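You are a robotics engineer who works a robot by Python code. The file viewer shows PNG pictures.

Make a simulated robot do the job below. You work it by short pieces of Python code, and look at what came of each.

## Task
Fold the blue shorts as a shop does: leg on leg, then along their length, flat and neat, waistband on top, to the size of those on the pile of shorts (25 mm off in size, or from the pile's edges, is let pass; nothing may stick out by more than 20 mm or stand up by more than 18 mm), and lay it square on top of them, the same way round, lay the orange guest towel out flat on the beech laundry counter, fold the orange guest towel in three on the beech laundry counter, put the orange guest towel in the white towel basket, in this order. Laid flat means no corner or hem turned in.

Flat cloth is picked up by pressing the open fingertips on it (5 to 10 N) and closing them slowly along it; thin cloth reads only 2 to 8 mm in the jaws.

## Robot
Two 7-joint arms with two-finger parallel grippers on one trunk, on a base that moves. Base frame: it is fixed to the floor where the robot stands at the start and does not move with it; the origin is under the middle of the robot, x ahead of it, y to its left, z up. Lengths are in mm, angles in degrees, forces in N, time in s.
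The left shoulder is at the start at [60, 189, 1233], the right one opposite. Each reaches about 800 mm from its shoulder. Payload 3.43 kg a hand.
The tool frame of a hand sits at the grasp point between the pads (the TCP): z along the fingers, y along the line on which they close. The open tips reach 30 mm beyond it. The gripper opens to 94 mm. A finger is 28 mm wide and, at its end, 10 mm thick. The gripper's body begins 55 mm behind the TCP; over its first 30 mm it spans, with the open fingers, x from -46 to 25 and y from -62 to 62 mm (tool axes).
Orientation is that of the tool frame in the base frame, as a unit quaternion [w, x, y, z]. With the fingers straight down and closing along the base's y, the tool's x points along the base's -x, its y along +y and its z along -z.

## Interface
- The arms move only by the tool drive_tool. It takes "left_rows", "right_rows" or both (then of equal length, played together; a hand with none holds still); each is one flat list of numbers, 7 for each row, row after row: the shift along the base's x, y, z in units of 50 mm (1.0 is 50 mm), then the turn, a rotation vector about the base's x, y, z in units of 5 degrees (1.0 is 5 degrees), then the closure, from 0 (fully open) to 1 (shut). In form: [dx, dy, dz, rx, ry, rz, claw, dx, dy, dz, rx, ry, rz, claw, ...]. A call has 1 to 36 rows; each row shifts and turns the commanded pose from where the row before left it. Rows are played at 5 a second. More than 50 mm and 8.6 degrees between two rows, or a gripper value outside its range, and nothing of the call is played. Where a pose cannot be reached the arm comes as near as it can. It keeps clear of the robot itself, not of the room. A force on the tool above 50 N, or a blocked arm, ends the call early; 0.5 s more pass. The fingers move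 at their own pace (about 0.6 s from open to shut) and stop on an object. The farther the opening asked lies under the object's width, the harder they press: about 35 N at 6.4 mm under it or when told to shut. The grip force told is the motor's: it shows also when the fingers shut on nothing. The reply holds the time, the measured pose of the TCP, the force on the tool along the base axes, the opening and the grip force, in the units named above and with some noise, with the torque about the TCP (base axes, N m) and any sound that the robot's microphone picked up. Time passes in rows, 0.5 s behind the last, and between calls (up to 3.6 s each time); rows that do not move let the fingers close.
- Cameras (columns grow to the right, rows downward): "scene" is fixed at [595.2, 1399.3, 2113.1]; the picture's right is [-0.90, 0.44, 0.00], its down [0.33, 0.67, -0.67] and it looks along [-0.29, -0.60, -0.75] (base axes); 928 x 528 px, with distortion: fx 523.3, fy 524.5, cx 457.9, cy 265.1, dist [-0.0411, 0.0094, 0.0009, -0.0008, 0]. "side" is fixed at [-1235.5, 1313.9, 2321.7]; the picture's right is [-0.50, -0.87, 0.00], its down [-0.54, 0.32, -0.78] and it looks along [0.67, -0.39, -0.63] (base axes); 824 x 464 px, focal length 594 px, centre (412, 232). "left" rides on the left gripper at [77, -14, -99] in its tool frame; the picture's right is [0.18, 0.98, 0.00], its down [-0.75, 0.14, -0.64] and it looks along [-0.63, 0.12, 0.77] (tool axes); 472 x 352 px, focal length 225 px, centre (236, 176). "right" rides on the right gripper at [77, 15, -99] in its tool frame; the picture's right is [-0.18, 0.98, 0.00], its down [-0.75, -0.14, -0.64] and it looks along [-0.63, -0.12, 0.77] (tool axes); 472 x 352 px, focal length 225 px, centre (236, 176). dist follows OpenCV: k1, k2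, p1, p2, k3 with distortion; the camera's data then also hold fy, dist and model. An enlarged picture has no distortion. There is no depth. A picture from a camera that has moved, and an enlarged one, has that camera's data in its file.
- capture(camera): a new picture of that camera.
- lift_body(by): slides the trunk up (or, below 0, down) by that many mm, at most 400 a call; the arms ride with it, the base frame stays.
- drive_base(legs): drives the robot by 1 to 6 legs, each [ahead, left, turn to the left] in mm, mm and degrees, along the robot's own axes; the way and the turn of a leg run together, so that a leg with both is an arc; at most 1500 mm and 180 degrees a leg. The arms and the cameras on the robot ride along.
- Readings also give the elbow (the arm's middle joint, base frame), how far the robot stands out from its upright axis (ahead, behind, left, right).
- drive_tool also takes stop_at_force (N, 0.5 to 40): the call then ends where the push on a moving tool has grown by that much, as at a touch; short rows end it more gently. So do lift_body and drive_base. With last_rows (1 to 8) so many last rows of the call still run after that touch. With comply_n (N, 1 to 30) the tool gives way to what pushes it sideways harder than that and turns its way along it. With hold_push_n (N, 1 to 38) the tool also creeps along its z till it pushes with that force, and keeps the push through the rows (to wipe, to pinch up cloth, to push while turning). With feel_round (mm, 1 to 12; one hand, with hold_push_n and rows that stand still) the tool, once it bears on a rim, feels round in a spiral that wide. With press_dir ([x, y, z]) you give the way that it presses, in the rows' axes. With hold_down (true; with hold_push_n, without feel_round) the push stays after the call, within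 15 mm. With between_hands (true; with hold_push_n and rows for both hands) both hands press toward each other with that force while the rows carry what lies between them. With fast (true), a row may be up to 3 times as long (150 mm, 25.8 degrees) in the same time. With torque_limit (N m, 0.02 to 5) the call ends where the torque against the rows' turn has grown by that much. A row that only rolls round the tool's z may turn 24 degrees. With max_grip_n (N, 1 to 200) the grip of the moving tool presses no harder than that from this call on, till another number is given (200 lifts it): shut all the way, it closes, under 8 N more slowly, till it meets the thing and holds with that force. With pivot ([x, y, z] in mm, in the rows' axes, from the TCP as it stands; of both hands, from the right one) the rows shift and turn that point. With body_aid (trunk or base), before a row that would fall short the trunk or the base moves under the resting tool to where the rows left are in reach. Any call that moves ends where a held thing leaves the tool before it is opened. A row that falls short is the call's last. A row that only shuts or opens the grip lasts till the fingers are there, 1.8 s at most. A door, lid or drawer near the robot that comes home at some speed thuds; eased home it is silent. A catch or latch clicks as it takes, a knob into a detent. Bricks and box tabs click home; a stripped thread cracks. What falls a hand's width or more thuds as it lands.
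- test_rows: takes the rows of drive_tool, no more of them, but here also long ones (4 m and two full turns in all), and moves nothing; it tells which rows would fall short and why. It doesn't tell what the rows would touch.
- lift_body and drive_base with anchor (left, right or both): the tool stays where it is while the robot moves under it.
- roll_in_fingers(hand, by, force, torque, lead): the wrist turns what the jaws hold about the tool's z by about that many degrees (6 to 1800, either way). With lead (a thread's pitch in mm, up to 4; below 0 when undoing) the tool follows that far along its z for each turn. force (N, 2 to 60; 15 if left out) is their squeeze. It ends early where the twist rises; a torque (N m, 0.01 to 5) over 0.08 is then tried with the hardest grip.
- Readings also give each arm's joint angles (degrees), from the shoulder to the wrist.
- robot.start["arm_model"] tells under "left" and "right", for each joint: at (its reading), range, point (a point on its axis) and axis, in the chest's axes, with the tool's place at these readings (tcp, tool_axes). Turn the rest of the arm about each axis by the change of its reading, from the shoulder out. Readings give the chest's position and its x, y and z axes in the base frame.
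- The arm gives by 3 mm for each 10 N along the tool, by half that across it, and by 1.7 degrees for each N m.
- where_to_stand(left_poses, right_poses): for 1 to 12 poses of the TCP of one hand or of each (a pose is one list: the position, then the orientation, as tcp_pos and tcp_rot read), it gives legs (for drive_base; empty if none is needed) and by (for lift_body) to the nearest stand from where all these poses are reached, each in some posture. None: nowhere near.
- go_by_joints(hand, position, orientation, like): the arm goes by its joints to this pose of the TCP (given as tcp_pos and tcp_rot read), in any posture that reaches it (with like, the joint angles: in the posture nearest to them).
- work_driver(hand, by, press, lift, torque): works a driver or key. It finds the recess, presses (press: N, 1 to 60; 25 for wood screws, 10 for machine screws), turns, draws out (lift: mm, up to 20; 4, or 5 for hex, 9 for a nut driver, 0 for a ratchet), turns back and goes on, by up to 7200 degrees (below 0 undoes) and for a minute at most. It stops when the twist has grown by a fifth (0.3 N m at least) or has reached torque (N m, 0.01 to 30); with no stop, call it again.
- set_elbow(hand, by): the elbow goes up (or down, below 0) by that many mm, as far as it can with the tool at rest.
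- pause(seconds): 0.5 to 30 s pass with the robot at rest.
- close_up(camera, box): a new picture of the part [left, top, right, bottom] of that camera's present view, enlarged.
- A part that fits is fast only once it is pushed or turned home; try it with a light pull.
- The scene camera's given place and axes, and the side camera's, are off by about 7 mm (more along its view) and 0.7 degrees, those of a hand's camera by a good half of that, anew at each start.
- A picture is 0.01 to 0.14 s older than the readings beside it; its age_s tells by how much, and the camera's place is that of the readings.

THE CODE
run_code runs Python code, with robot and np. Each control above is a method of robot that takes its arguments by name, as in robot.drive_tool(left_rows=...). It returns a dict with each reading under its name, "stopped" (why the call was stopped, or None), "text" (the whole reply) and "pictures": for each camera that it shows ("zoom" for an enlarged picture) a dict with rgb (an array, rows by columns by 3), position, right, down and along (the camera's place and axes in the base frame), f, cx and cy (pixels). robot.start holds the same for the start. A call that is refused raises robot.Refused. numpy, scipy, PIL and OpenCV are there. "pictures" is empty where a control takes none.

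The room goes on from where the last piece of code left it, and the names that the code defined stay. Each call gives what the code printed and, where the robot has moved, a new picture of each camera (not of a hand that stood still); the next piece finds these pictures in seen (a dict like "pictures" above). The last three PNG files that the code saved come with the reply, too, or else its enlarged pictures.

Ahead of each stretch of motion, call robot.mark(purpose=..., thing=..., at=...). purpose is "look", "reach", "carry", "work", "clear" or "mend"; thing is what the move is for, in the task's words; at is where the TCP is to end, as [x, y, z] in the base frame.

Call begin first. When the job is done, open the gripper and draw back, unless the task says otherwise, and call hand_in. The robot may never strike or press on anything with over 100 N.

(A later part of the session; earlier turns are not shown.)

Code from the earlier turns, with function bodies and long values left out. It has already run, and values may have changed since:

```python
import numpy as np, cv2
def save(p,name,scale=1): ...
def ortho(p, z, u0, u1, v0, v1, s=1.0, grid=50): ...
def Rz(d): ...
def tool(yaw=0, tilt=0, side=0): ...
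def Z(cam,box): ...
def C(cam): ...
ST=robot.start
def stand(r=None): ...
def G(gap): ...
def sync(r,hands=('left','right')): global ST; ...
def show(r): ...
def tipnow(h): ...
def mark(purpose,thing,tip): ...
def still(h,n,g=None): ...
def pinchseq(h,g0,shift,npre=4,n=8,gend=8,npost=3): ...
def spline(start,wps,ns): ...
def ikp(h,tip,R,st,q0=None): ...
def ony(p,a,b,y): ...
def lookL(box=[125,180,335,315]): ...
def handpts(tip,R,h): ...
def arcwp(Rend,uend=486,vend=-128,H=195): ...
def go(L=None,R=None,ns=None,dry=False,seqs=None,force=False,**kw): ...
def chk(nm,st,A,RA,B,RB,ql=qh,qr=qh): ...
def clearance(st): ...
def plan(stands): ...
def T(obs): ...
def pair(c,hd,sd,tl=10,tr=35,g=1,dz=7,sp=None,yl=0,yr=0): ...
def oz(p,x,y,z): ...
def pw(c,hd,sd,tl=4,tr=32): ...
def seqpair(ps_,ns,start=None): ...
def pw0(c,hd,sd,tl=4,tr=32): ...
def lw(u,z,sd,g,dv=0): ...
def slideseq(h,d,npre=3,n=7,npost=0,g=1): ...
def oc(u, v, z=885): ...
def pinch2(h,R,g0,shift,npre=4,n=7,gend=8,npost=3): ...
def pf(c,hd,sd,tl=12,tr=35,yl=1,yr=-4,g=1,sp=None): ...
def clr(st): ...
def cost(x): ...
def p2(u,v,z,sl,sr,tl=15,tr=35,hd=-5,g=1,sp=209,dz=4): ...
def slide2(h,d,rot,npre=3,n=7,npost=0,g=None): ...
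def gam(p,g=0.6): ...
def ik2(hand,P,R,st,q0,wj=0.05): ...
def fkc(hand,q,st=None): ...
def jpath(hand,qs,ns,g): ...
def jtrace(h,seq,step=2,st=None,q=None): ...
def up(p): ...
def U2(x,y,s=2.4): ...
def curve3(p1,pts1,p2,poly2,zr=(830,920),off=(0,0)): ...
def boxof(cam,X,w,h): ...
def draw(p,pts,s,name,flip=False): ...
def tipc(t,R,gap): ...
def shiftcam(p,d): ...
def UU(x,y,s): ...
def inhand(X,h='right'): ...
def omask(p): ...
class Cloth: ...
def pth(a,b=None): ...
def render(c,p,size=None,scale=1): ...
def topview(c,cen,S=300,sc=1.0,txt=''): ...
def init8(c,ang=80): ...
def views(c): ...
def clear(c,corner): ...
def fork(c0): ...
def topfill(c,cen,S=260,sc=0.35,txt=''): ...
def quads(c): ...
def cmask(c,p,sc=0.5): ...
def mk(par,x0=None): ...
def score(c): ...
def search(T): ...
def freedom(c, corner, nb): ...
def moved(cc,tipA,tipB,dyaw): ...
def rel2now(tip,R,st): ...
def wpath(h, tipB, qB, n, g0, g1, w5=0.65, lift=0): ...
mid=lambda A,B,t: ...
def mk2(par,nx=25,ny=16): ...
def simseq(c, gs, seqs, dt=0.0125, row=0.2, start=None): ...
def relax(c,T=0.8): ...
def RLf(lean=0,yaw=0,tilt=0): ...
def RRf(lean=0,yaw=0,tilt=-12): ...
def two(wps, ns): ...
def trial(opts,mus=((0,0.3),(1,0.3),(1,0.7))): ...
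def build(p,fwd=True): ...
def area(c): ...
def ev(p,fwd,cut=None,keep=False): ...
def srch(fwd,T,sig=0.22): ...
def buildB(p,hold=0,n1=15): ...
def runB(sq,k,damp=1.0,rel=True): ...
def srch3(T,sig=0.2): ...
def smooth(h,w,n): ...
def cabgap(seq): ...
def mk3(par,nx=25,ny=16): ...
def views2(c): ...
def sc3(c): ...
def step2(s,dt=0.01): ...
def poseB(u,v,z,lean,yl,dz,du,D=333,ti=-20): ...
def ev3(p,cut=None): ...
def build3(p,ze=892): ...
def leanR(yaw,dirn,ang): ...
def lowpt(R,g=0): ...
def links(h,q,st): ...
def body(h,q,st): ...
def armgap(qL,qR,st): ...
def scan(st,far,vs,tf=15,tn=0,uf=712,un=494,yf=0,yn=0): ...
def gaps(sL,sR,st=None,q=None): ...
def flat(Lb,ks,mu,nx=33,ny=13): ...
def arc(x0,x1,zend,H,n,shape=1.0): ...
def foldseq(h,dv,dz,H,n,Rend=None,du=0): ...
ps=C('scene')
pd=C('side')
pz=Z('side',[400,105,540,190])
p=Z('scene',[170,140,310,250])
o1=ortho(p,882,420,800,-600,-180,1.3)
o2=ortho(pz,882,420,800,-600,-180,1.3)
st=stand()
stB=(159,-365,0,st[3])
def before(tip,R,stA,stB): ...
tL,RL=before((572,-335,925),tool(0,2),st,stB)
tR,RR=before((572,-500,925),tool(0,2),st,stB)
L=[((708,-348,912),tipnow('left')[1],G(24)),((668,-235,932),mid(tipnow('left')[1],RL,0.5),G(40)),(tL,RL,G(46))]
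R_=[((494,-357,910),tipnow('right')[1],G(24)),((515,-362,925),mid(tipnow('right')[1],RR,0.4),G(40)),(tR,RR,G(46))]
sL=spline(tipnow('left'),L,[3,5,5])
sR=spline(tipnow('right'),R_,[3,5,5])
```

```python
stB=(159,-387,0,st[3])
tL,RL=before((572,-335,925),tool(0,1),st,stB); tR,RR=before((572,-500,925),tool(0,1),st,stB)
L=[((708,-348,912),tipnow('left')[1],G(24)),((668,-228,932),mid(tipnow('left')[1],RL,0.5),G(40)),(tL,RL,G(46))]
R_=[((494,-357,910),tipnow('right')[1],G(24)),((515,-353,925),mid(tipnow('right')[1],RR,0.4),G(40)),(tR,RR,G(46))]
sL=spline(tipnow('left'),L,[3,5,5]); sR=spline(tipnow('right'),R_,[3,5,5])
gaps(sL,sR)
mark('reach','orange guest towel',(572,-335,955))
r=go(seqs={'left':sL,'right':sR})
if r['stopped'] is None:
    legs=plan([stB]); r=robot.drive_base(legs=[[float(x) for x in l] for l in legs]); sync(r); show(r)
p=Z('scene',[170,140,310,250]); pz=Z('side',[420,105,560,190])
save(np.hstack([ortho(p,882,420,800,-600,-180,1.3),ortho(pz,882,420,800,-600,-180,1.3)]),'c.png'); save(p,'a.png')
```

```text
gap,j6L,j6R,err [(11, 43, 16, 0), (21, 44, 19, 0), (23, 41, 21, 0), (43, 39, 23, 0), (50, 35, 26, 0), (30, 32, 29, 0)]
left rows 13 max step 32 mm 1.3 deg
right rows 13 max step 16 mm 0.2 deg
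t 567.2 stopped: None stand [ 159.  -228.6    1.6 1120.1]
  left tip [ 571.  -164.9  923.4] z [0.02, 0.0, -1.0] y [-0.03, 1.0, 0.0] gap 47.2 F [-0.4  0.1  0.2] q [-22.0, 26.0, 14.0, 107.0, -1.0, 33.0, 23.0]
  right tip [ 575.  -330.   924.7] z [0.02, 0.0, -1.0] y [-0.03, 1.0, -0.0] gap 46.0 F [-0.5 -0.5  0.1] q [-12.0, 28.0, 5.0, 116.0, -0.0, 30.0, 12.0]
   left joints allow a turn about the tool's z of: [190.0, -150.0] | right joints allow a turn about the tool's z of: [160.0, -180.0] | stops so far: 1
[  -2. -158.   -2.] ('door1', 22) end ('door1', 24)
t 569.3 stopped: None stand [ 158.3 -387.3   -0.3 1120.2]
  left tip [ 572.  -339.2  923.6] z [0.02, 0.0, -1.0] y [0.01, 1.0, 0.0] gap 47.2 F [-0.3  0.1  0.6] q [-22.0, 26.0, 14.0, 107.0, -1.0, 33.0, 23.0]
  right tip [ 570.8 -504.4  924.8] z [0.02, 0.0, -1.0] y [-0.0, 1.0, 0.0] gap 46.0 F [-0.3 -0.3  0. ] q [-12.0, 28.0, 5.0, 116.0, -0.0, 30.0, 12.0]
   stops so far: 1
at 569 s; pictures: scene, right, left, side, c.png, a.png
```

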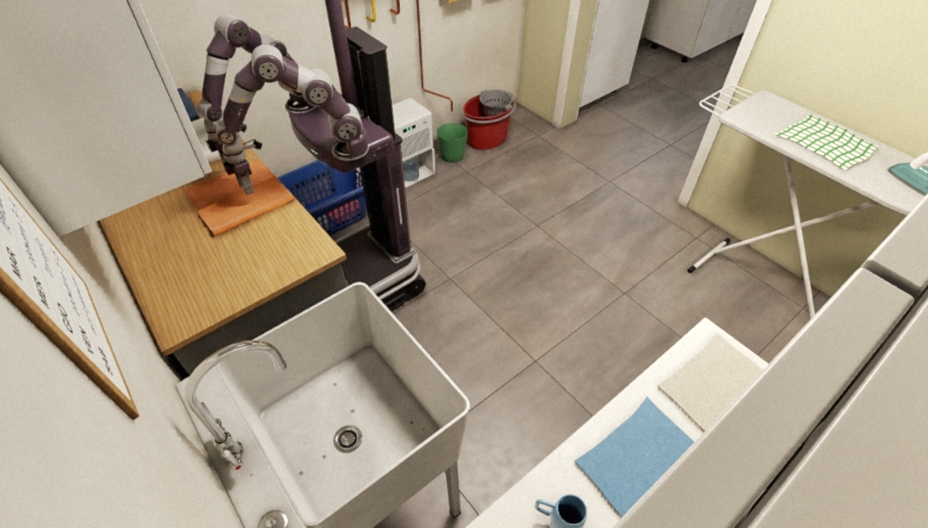

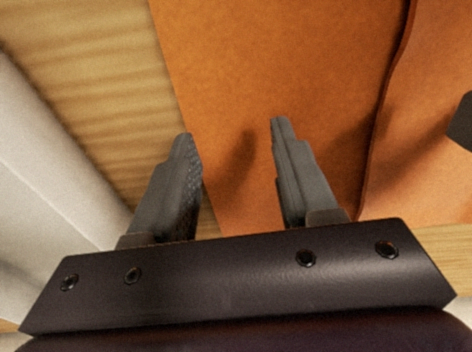

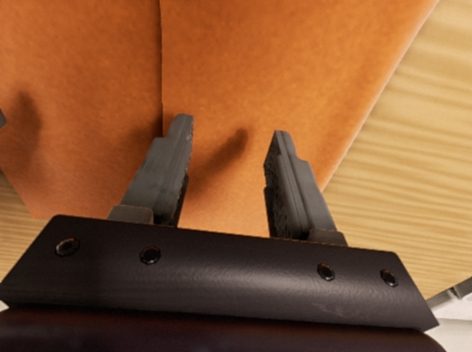

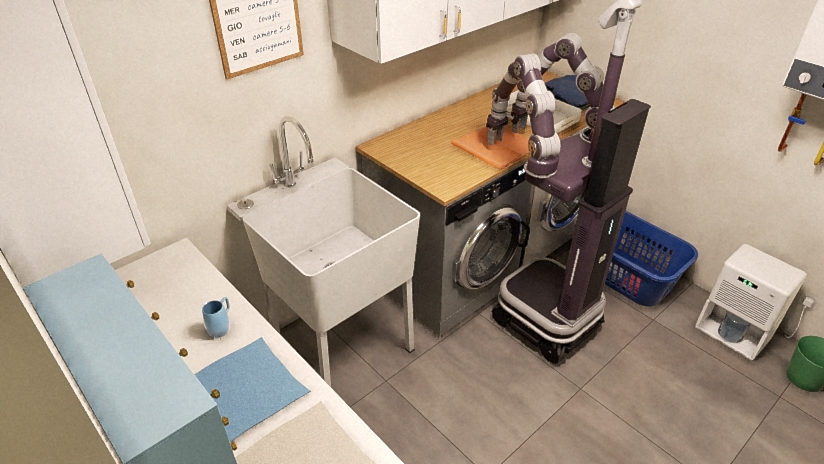

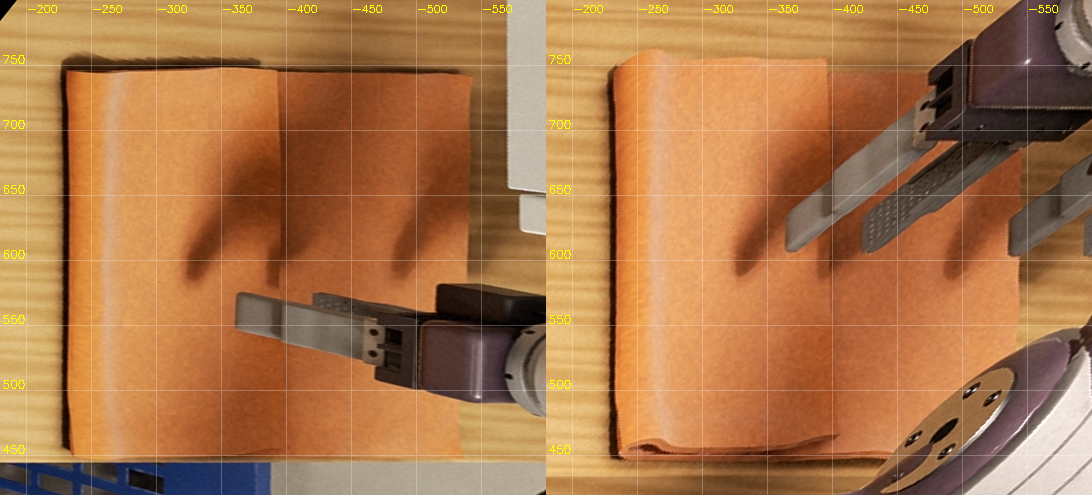

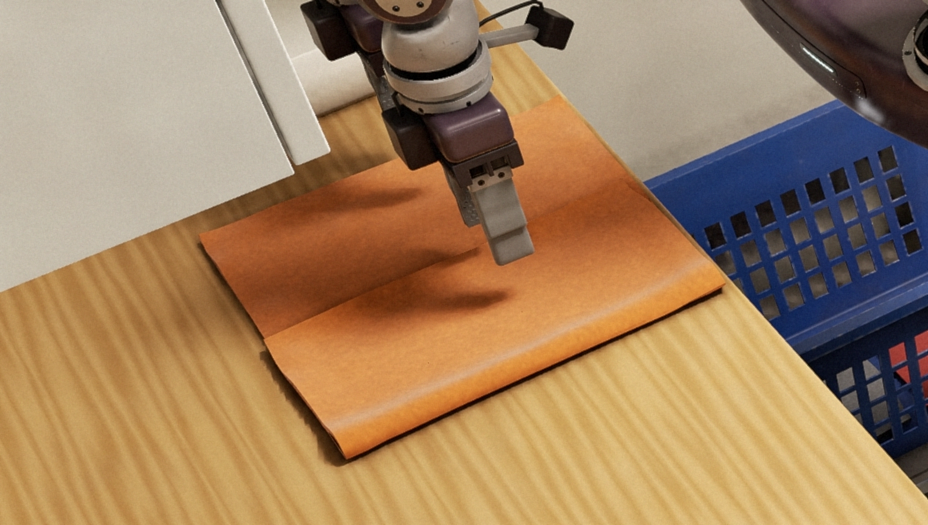

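```python
pl=Z('left',[0,0,472,352]); pr=Z('right',[0,0,472,352])
save(np.hstack([ortho(pl,882,420,800,-600,-180,1.3),ortho(pr,882,420,800,-600,-180,1.3)]),'c.png')
save(Z('side',[480,140,530,175]),'a.png'); save(up(Z('right',[236,0,472,240])),'b.png')
```

```text
at 569 s; pictures: c.png, a.png, b.png
```

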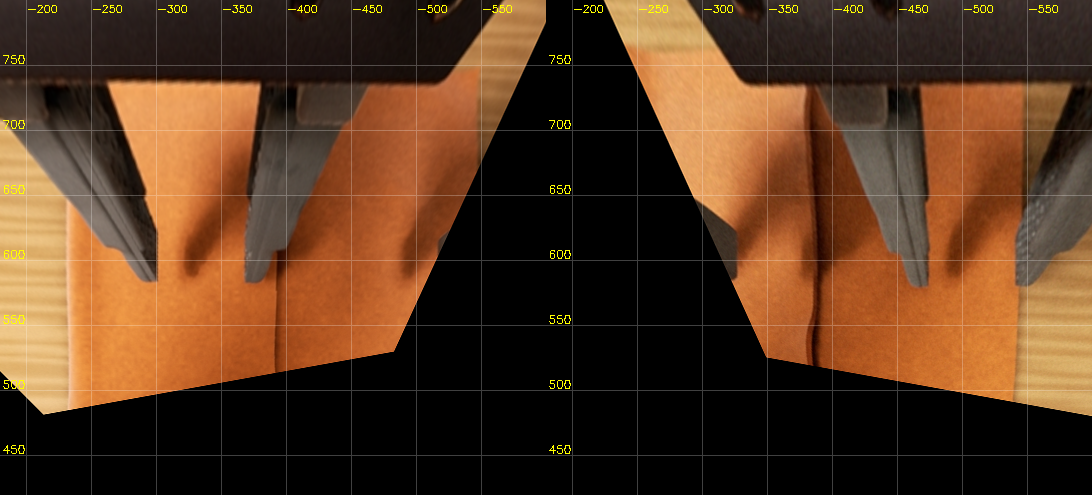

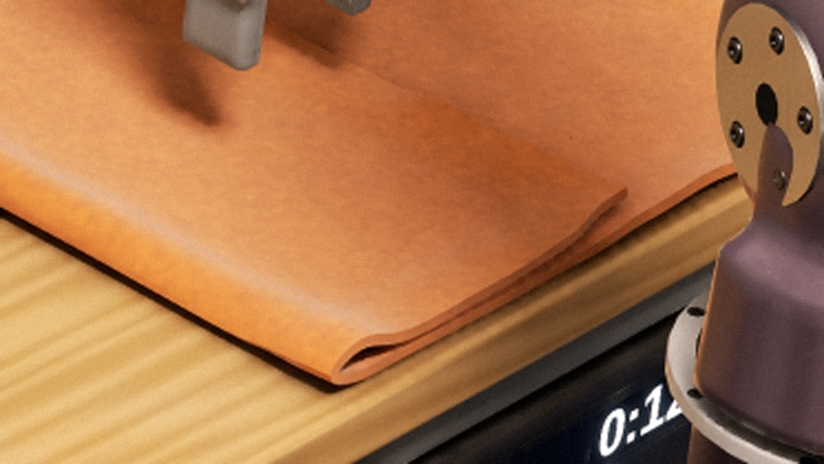

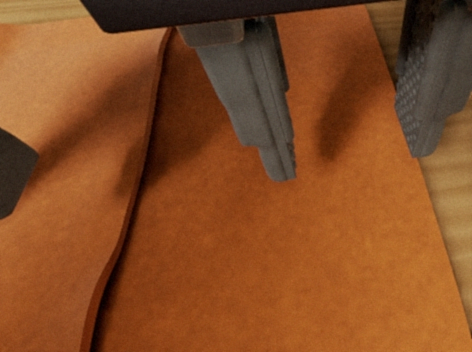

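```python
mark('work','orange guest towel',(552,-320,913))
r=go(L=[((552,-333,886),tool(0,1),G(46))],R=[((552,-498,881),tool(0,1),G(46))],ns=[5])
sL=slide2('left',(0,13.5,0),-1.5,npre=5,n=6,npost=1); sR=still('right',len(sL))
r=go(seqs={'left':sL,'right':sR},hold_push_n=4,press_dir=[0,0,-1])
p=Z('scene',[170,140,310,250]); pz=Z('side',[420,105,560,190]); pl=Z('left',[0,0,472,352]); pr=Z('right',[0,0,472,352])
save(np.vstack([np.hstack([ortho(a,882,420,800,-600,-180,1.3),ortho(b,882,420,800,-600,-180,1.3)]) for a,b in ((p,pz),(pl,pr))]),'c.png'); save(p,'a.png')
```

```text
left rows 5 max step 11 mm 0.1 deg
right rows 5 max step 12 mm 0.0 deg
t 571.0 stopped: None stand [ 158.3 -387.2   -0.3 1120.2]
  left tip [ 552.  -332.8  885.9] z [0.01, -0.0, -1.0] y [-0.0, 1.0, -0.0] gap 44.1 F [-0.4  0.3  0.6] q [-22.0, 27.0, 18.0, 110.0, -0.0, 25.0, 23.0]
  right tip [ 551.8 -498.3  881.3] z [0.02, 0.0, -1.0] y [-0.0, 1.0, 0.0] gap 46.0 F [-0.2 -0.4  0.1] q [-14.0, 30.0, 10.0, 119.0, -1.0, 20.0, 14.0]
   left joints allow a turn about the tool's z of: [190.0, -150.0] | right joints allow a turn about the tool's z of: [160.0, -180.0] | stops so far: 1
left rows 12 max step 3 mm 0.3 deg
right rows 12 max step 0 mm 0.0 deg
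t 573.7 stopped: None stand [ 158.3 -387.2   -0.3 1120.3]
  left tip [ 552.  -320.2  882.4] z [0.01, -0.0, -1.0] y [0.03, 1.0, -0.0] gap 44.1 F [-0.3 -2.4  3.8] q [-20.0, 27.0, 18.0, 111.0, -0.0, 24.0, 19.0]
  right tip [ 551.2 -497.9  878.7] z [0.02, 0.0, -1.0] y [-0.0, 1.0, 0.0] gap 46.4 F [-0.3 -1.1  5.3] q [-14.0, 31.0, 10.0, 118.0, -1.0, 20.0, 14.0]
   left joints allow a turn about the tool's z of: [190.0, -150.0] | right joints allow a turn about the tool's z of: [160.0, -180.0] | stops so far: 1
at 574 s; pictures: scene, right, left, side, c.png, a.png
```

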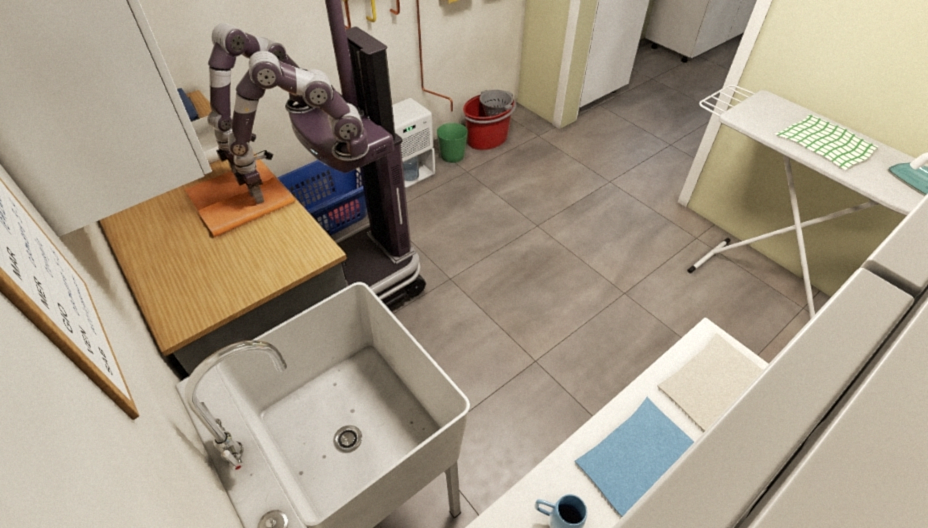

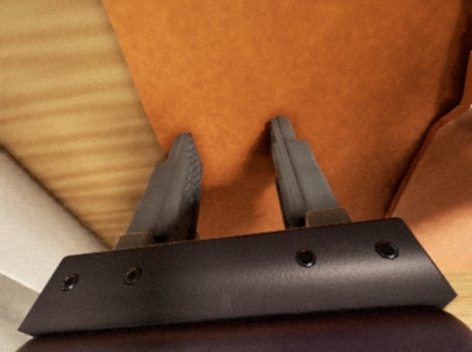

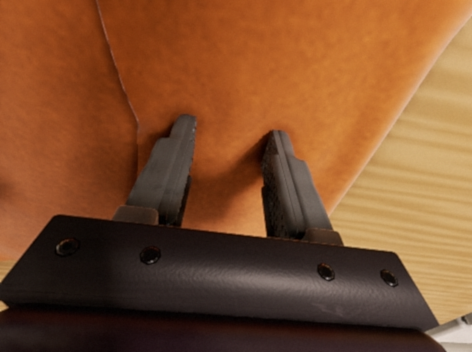

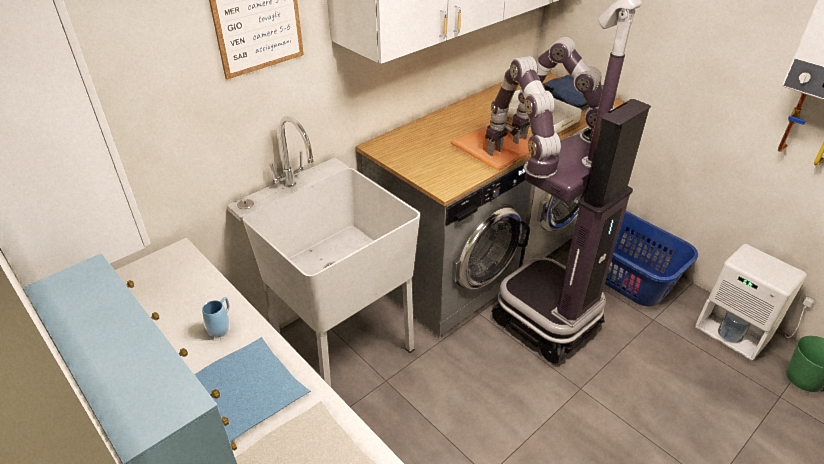

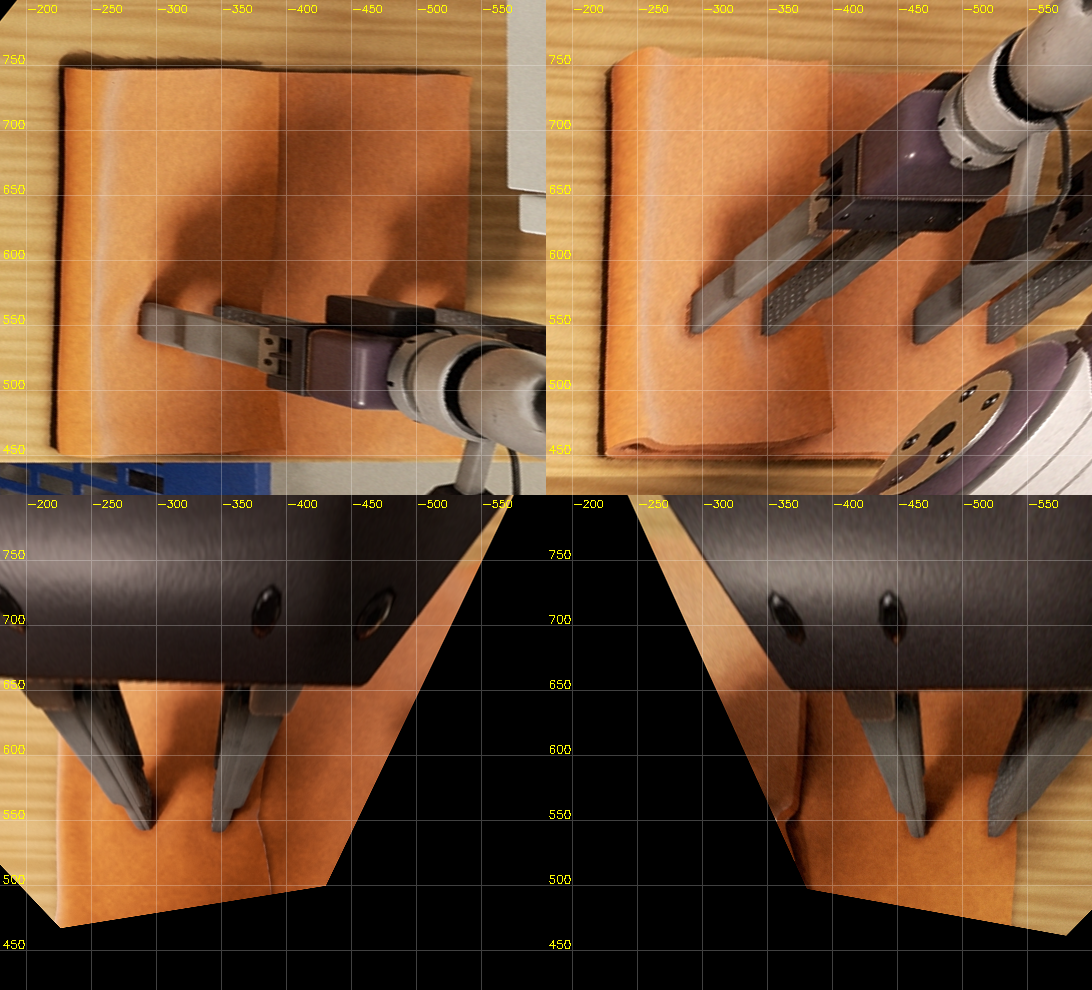

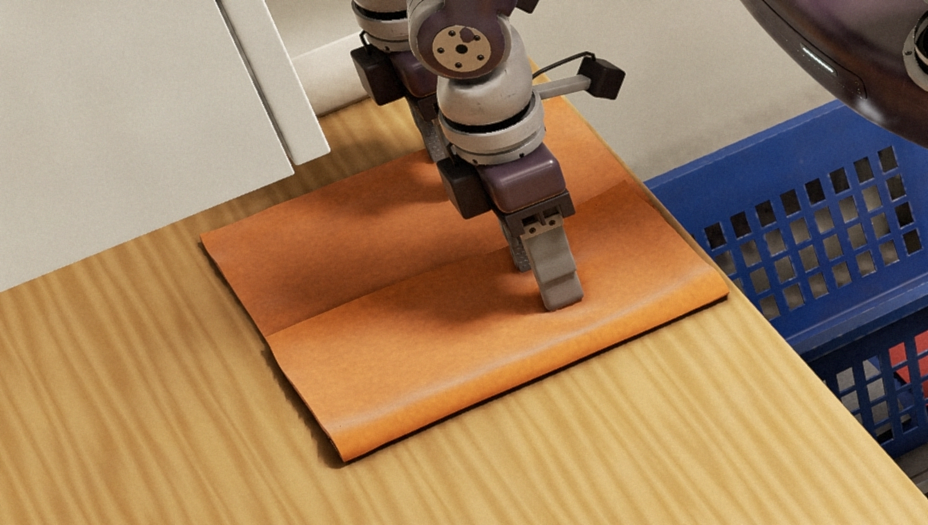

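```python
RLn=tool(-1.5,0.5); RRf=tool(-1.5,14)
L=[((551,-320,903),tipnow('left')[1],G(46)),((512,-385,918),mid(tipnow('left')[1],RLn,0.5),G(46)),((489,-525,893),RLn,G(46))]
R_=[((554,-499,900),tipnow('right')[1],G(46)),((660,-522,915),mid(tipnow('right')[1],RRf,0.65),G(46)),((710,-533,894),RRf,G(46))]
sL=spline(tipnow('left'),L,[2,5,7]); sR=spline(tipnow('right'),R_,[2,6,6])
gaps(sL,sR); print(cabgap(sR))
mark('reach','orange guest towel',(489,-525,923))
r=go(seqs={'left':sL,'right':sR})
p=Z('scene',[170,140,310,250]); pz=Z('side',[420,105,560,190]); pl=Z('left',[0,0,472,352]); pr=Z('right',[0,0,472,352])
save(np.vstack([np.hstack([ortho(a,z,420,800,-600,-180,1.3),ortho(b,z,420,800,-600,-180,1.3)]) for a,b,z in ((p,pz,882),(pl,pr,879))]),'c.png'); save(p,'a.png')
```

```text
gap,j6L,j6R,err [(47, 26, 23, 0), (42, 27, 23, 0), (51, 28, 25, 0), (33, 29, 26, 0), (18, 31, 26, 0), (24, 33, 25, 0), (5, 36, 23, 0)]
211
left rows 14 max step 25 mm 0.0 deg
right rows 14 max step 23 mm 1.4 deg
t 577.0 stopped: None stand [ 158.3 -387.2   -0.3 1120.2]
  left tip [ 488.3 -524.6  891.2] z [0.01, 0.0, -1.0] y [0.03, 1.0, 0.0] gap 47.2 F [-0.5  0.3  0.5] q [-50.0, 36.0, 14.0, 95.0, -1.0, 35.0, 50.0]
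  right tip [ 710.  -534.3  892.7] z [0.24, -0.01, -0.97] y [0.02, 1.0, -0.0] gap 46.0 F [-0.8 -0.9 -0.7] q [-6.0, 43.0, 5.0, 96.0, -5.0, 23.0, 11.0]
   left joints allow a turn about the tool's z of: [220.0, -120.0] | right joints allow a turn about the tool's z of: [160.0, -180.0] | stops so far: 1
at 577 s; pictures: scene, right, left, side, c.png, a.png
```

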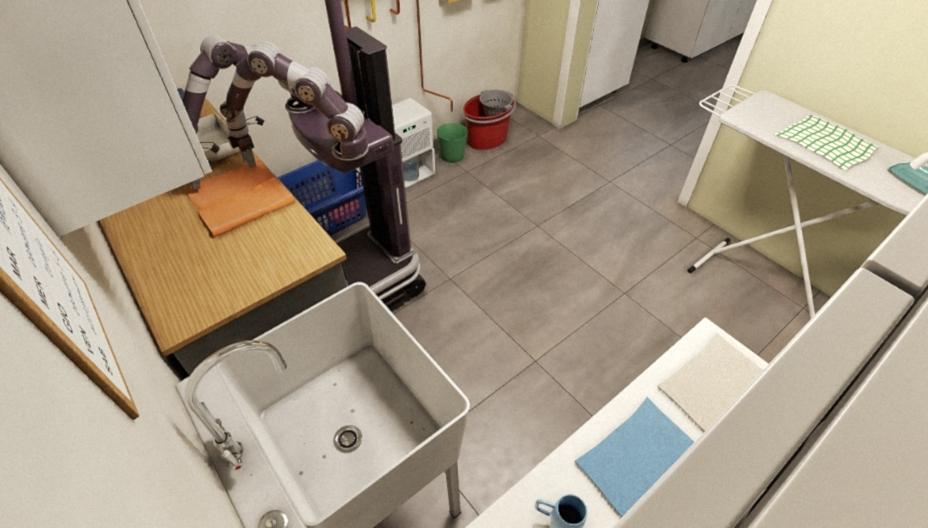

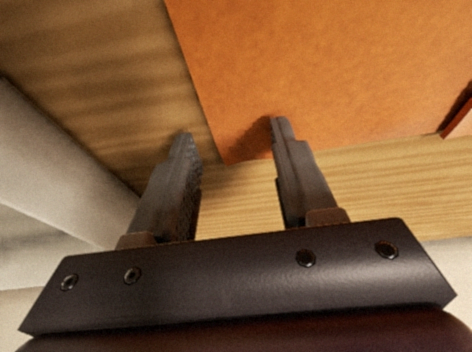

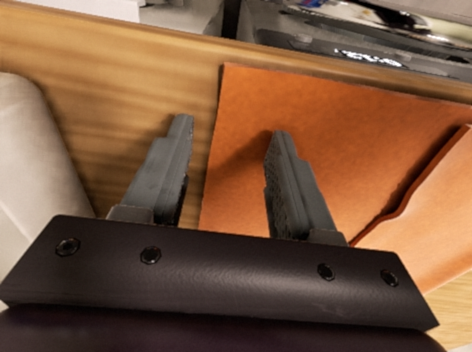

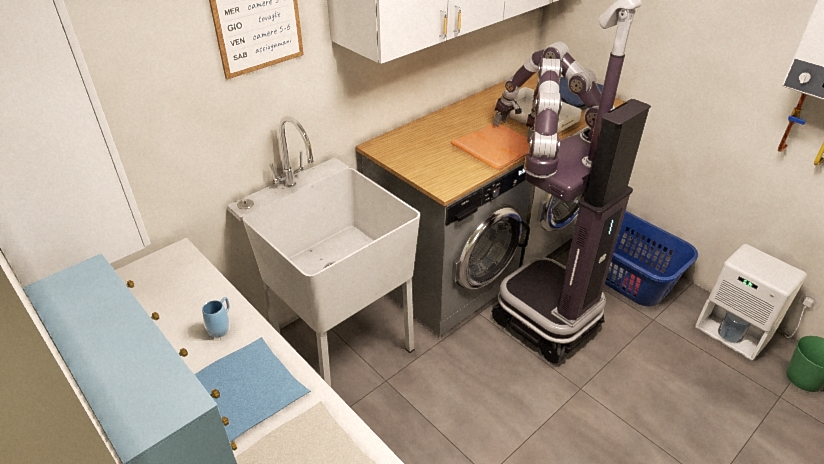

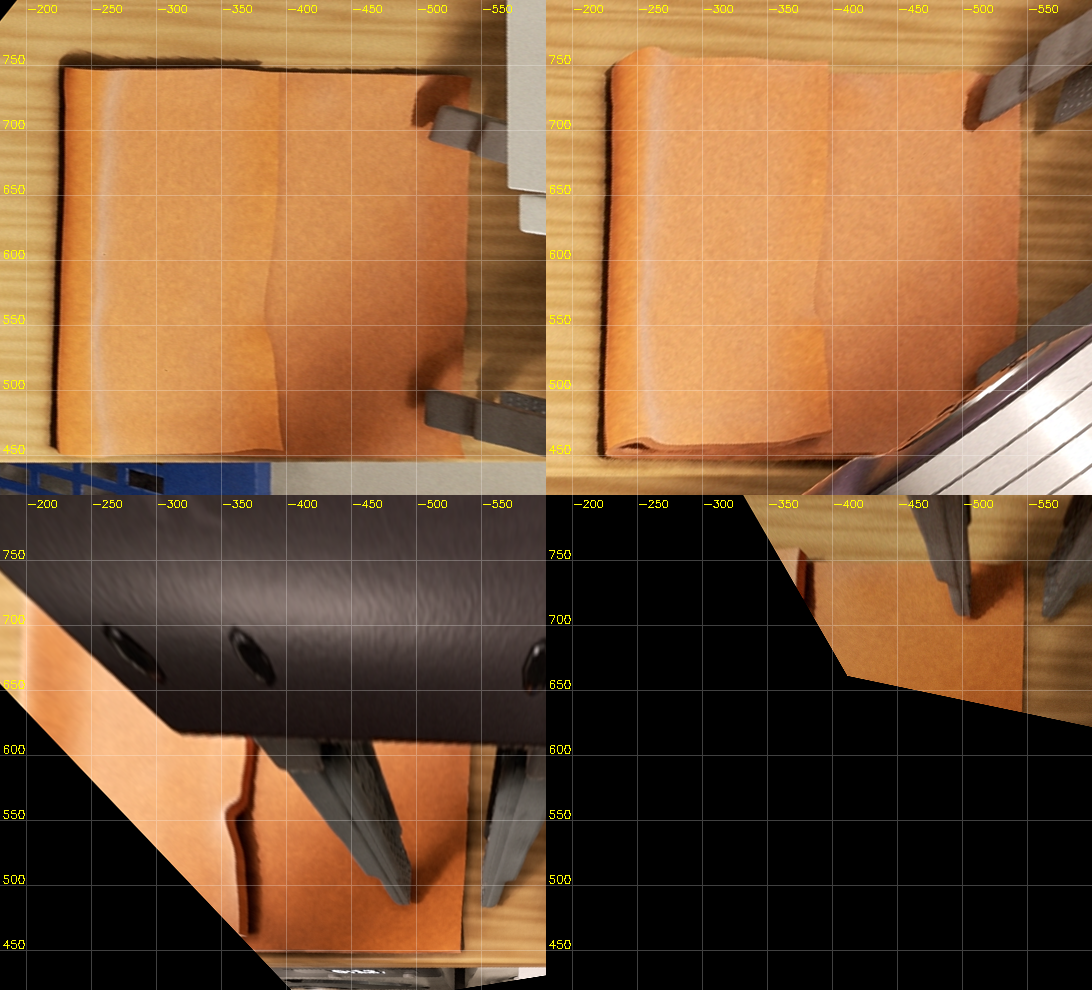

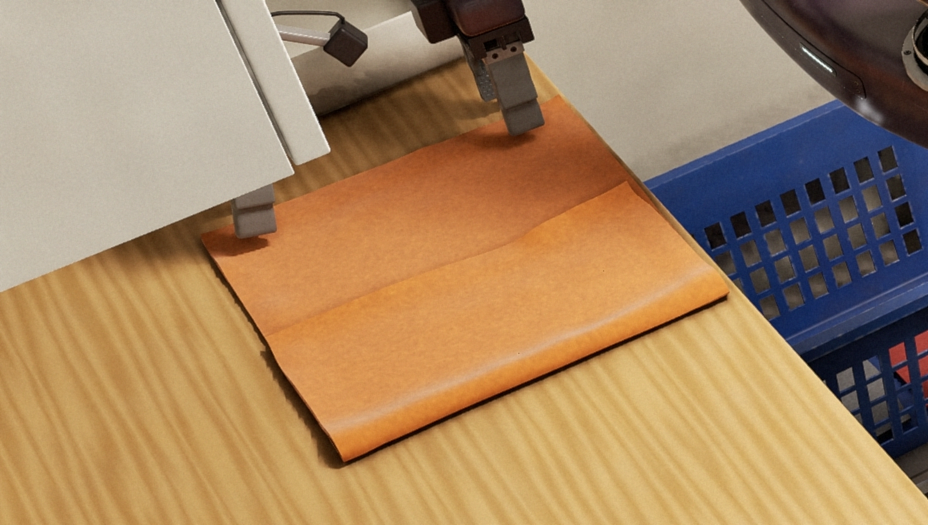

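```python
mark('reach','orange guest towel',(489,-530,908))
r=go(L=[((488.5,-524.5,881.5),RLn,G(46))],R=[((710,-534,882.5),RRf,G(46))],ns=[2])
sL=pinchseq('left',46,(0,-5,0),npre=4,n=7,gend=10,npost=3); sR=pinchseq('right',46,(0,-5,0),npre=4,n=7,gend=10,npost=3)
r=go(seqs={'left':sL,'right':sR},hold_push_n=6,press_dir=[0,0,-1])
p=Z('scene',[170,140,310,250]); pz=Z('side',[420,105,560,190]); pl=Z('left',[0,0,472,352]); pr=Z('right',[0,0,472,352])
save(np.vstack([np.hstack([ortho(a,z,420,800,-600,-180,1.3),ortho(b,z,420,800,-600,-180,1.3)]) for a,b,z in ((p,pz,882),(pl,pr,879))]),'c.png'); save(p,'a.png')
```

```text
left rows 2 max step 5 mm 0.1 deg
right rows 2 max step 5 mm 0.2 deg
t 578.4 stopped: None stand [ 158.3 -387.2   -0.3 1120.2]
  left tip [ 488.7 -524.   881.2] z [0.01, -0.0, -1.0] y [0.03, 1.0, -0.0] gap 47.2 F [-0.1  0.6  0.6] q [-50.0, 37.0, 14.0, 95.0, -0.0, 34.0, 49.0]
  right tip [ 710.5 -533.9  883. ] z [0.24, -0.01, -0.97] y [0.03, 1.0, -0.0] gap 46.0 F [-0.9 -1.3 -0.7] q [-6.0, 44.0, 5.0, 95.0, -5.0, 22.0, 12.0]
   left joints allow a turn about the tool's z of: [220.0, -120.0] | right joints allow a turn about the tool's z of: [160.0, -180.0] | stops so far: 1
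left rows 14 max step 1 mm 0.0 deg
right rows 14 max step 1 mm 0.0 deg
t 583.2 stopped: None stand [ 158.3 -387.2   -0.3 1120.4]
  left tip [ 488.4 -528.5  877.3] z [0.01, 0.0, -1.0] y [0.03, 1.0, 0.0] gap 4.7 F [-1.1  1.1  5.8] q [-51.0, 38.0, 14.0, 94.0, -1.0, 34.0, 50.0]
  right tip [ 711.2 -538.   879.5] z [0.25, -0.01, -0.97] y [0.03, 1.0, 0.0] gap 4.7 F [-1.  -0.6  6.8] q [-6.0, 45.0, 5.0, 95.0, -4.0, 21.0, 11.0]
   left joints allow a turn about the tool's z of: [220.0, -120.0] | right joints allow a turn about the tool's z of: [160.0, -180.0] | stops so far: 1
at 583 s; pictures: scene, right, left, side, c.png, a.png
```

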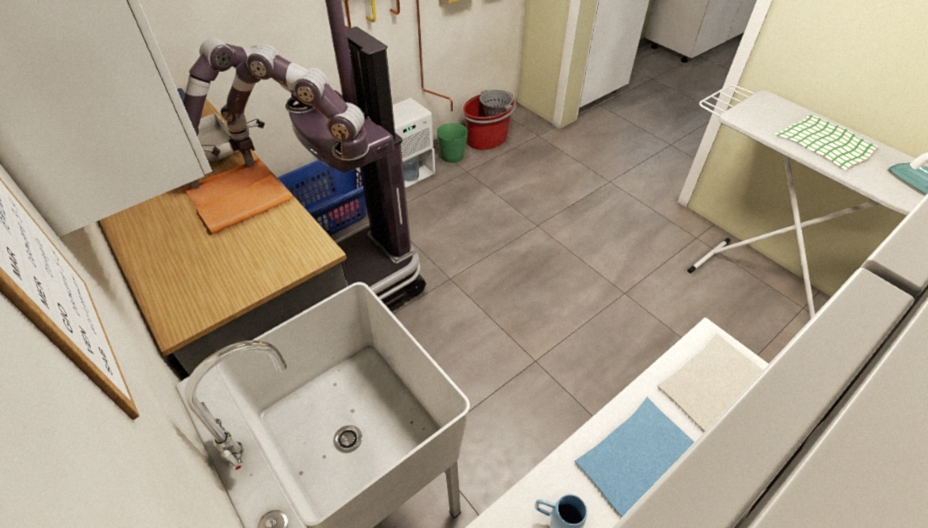

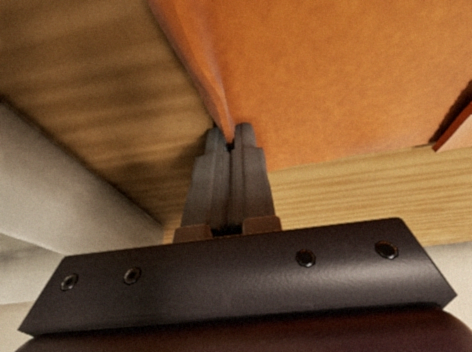

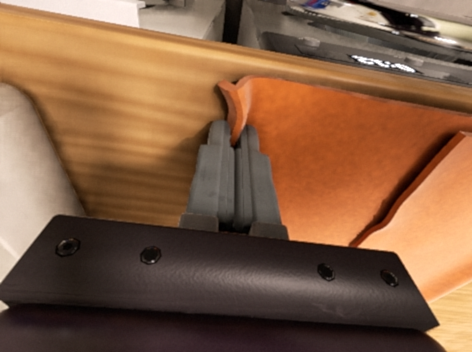

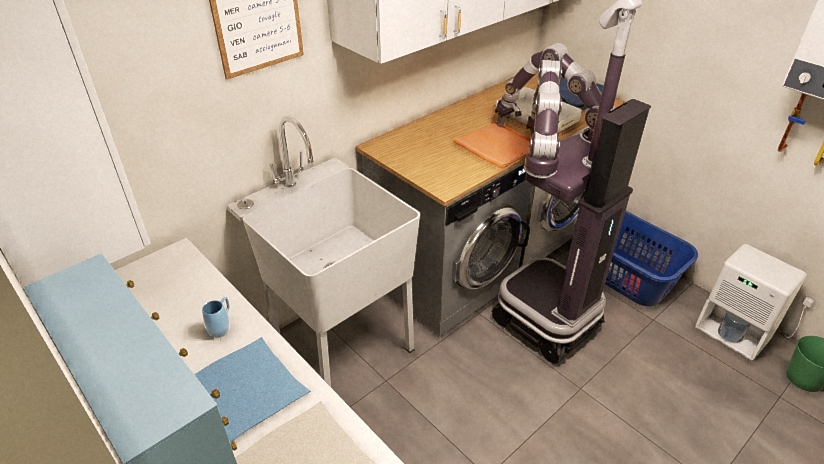

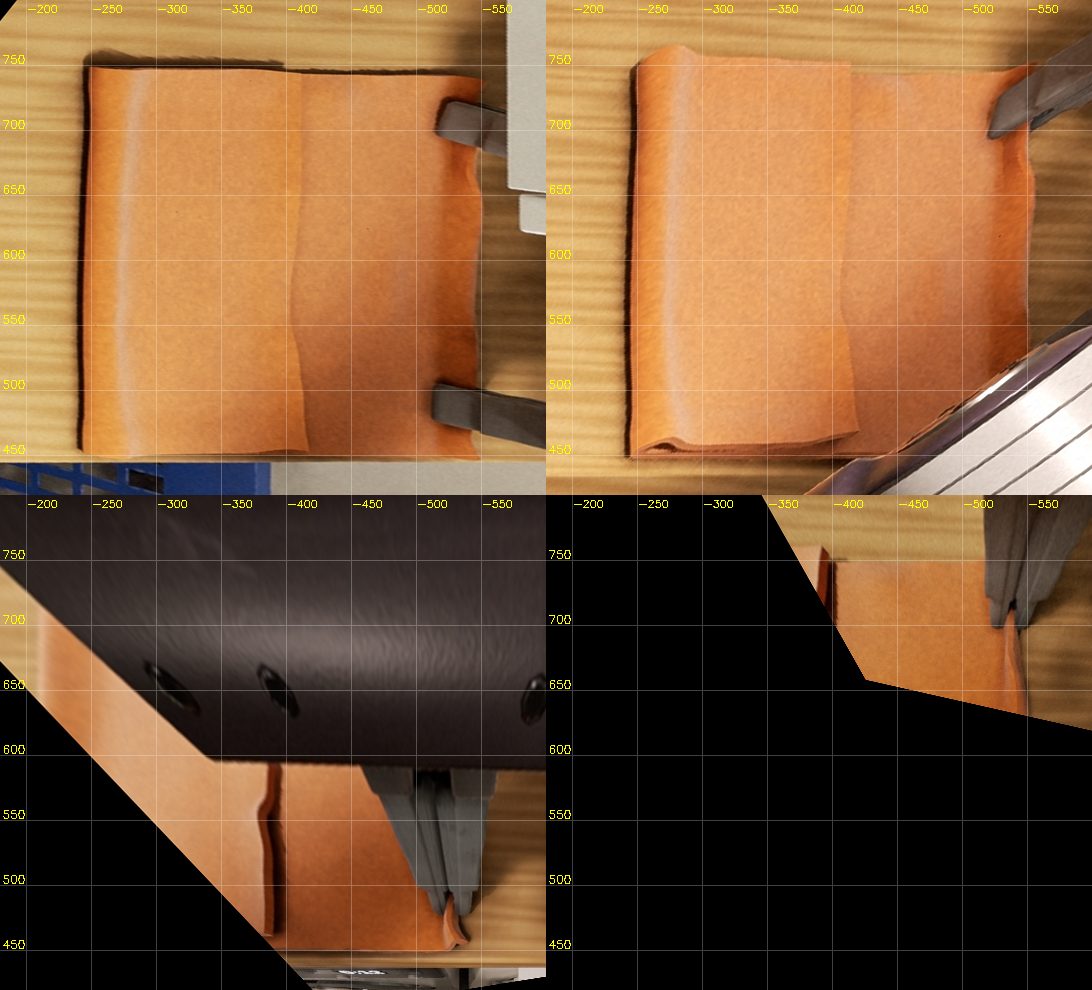

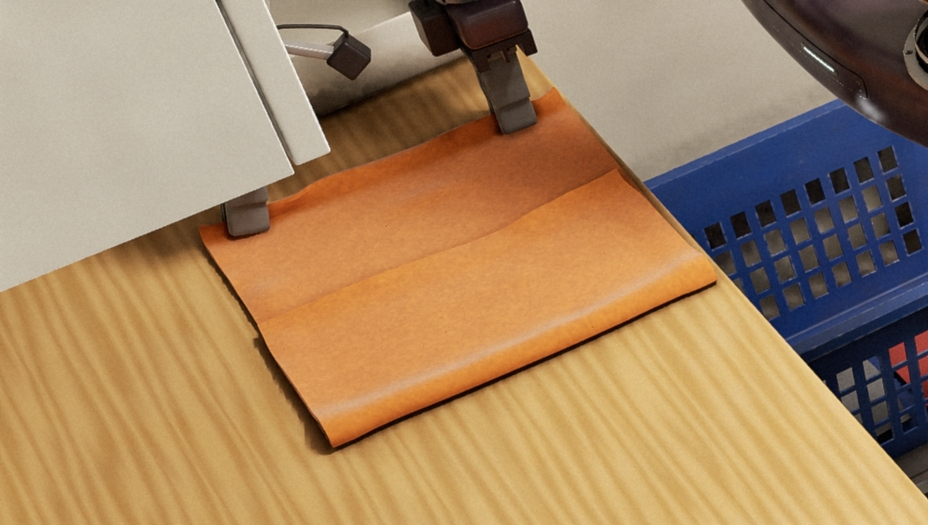

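```python
sL=foldseq('left',244,16.5,92,18,Rend=tool(-0.5,0),du=2); sR=foldseq('right',250,15,92,18,Rend=tool(-0.5,14),du=1)
gaps(sL,sR); print(cabgap(sR))
mark('work','orange guest towel',(490,-284,924))
r=go(seqs={'left':sL,'right':sR})
p=Z('scene',[170,140,310,250]); pz=Z('side',[420,105,560,190]); pl=Z('left',[0,0,472,352]); pr=Z('right',[0,0,472,352])
save(np.vstack([np.hstack([ortho(a,z,420,800,-600,-180,1.3),ortho(b,z,420,800,-600,-180,1.3)]) for a,b,z in ((p,pz,884),(pl,pr,886))]),'c.png'); save(p,'a.png')
```

```text
gap,j6L,j6R,err [(5, 36, 23, 0), (9, 38, 27, 0), (10, 40, 32, 0), (5, 40, 38, 0), (4, 37, 42, 0), (8, 32, 44, 0), (11, 25, 44, 0), (10, 20, 43, 0), (9, 16, 41, 0)]
145
left rows 18 max step 27 mm 0.1 deg
right rows 18 max step 28 mm 0.2 deg
t 587.8 stopped: None stand [ 158.3 -387.2   -0.3 1120.2]
  left tip [ 491.3 -285.   891.6] z [-0.0, -0.01, -1.0] y [0.0, 1.0, -0.01] gap 4.7 F [-0.5  0.6  1.3] q [-17.0, 15.0, 25.0, 122.0, 1.0, 18.0, 17.0]
  right tip [ 711.6 -287.2  891.8] z [0.24, -0.0, -0.97] y [0.0, 1.0, 0.0] gap 4.7 F [-0.9 -0.4  1.2] q [-34.0, 59.0, -0.0, 69.0, -11.0, 42.0, 41.0]
   left joints allow a turn about the tool's z of: [190.0, -150.0] | right joints allow a turn about the tool's z of: [130.0, -210.0] | stops so far: 1
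at 588 s; pictures: scene, right, left, side, c.png, a.png
```

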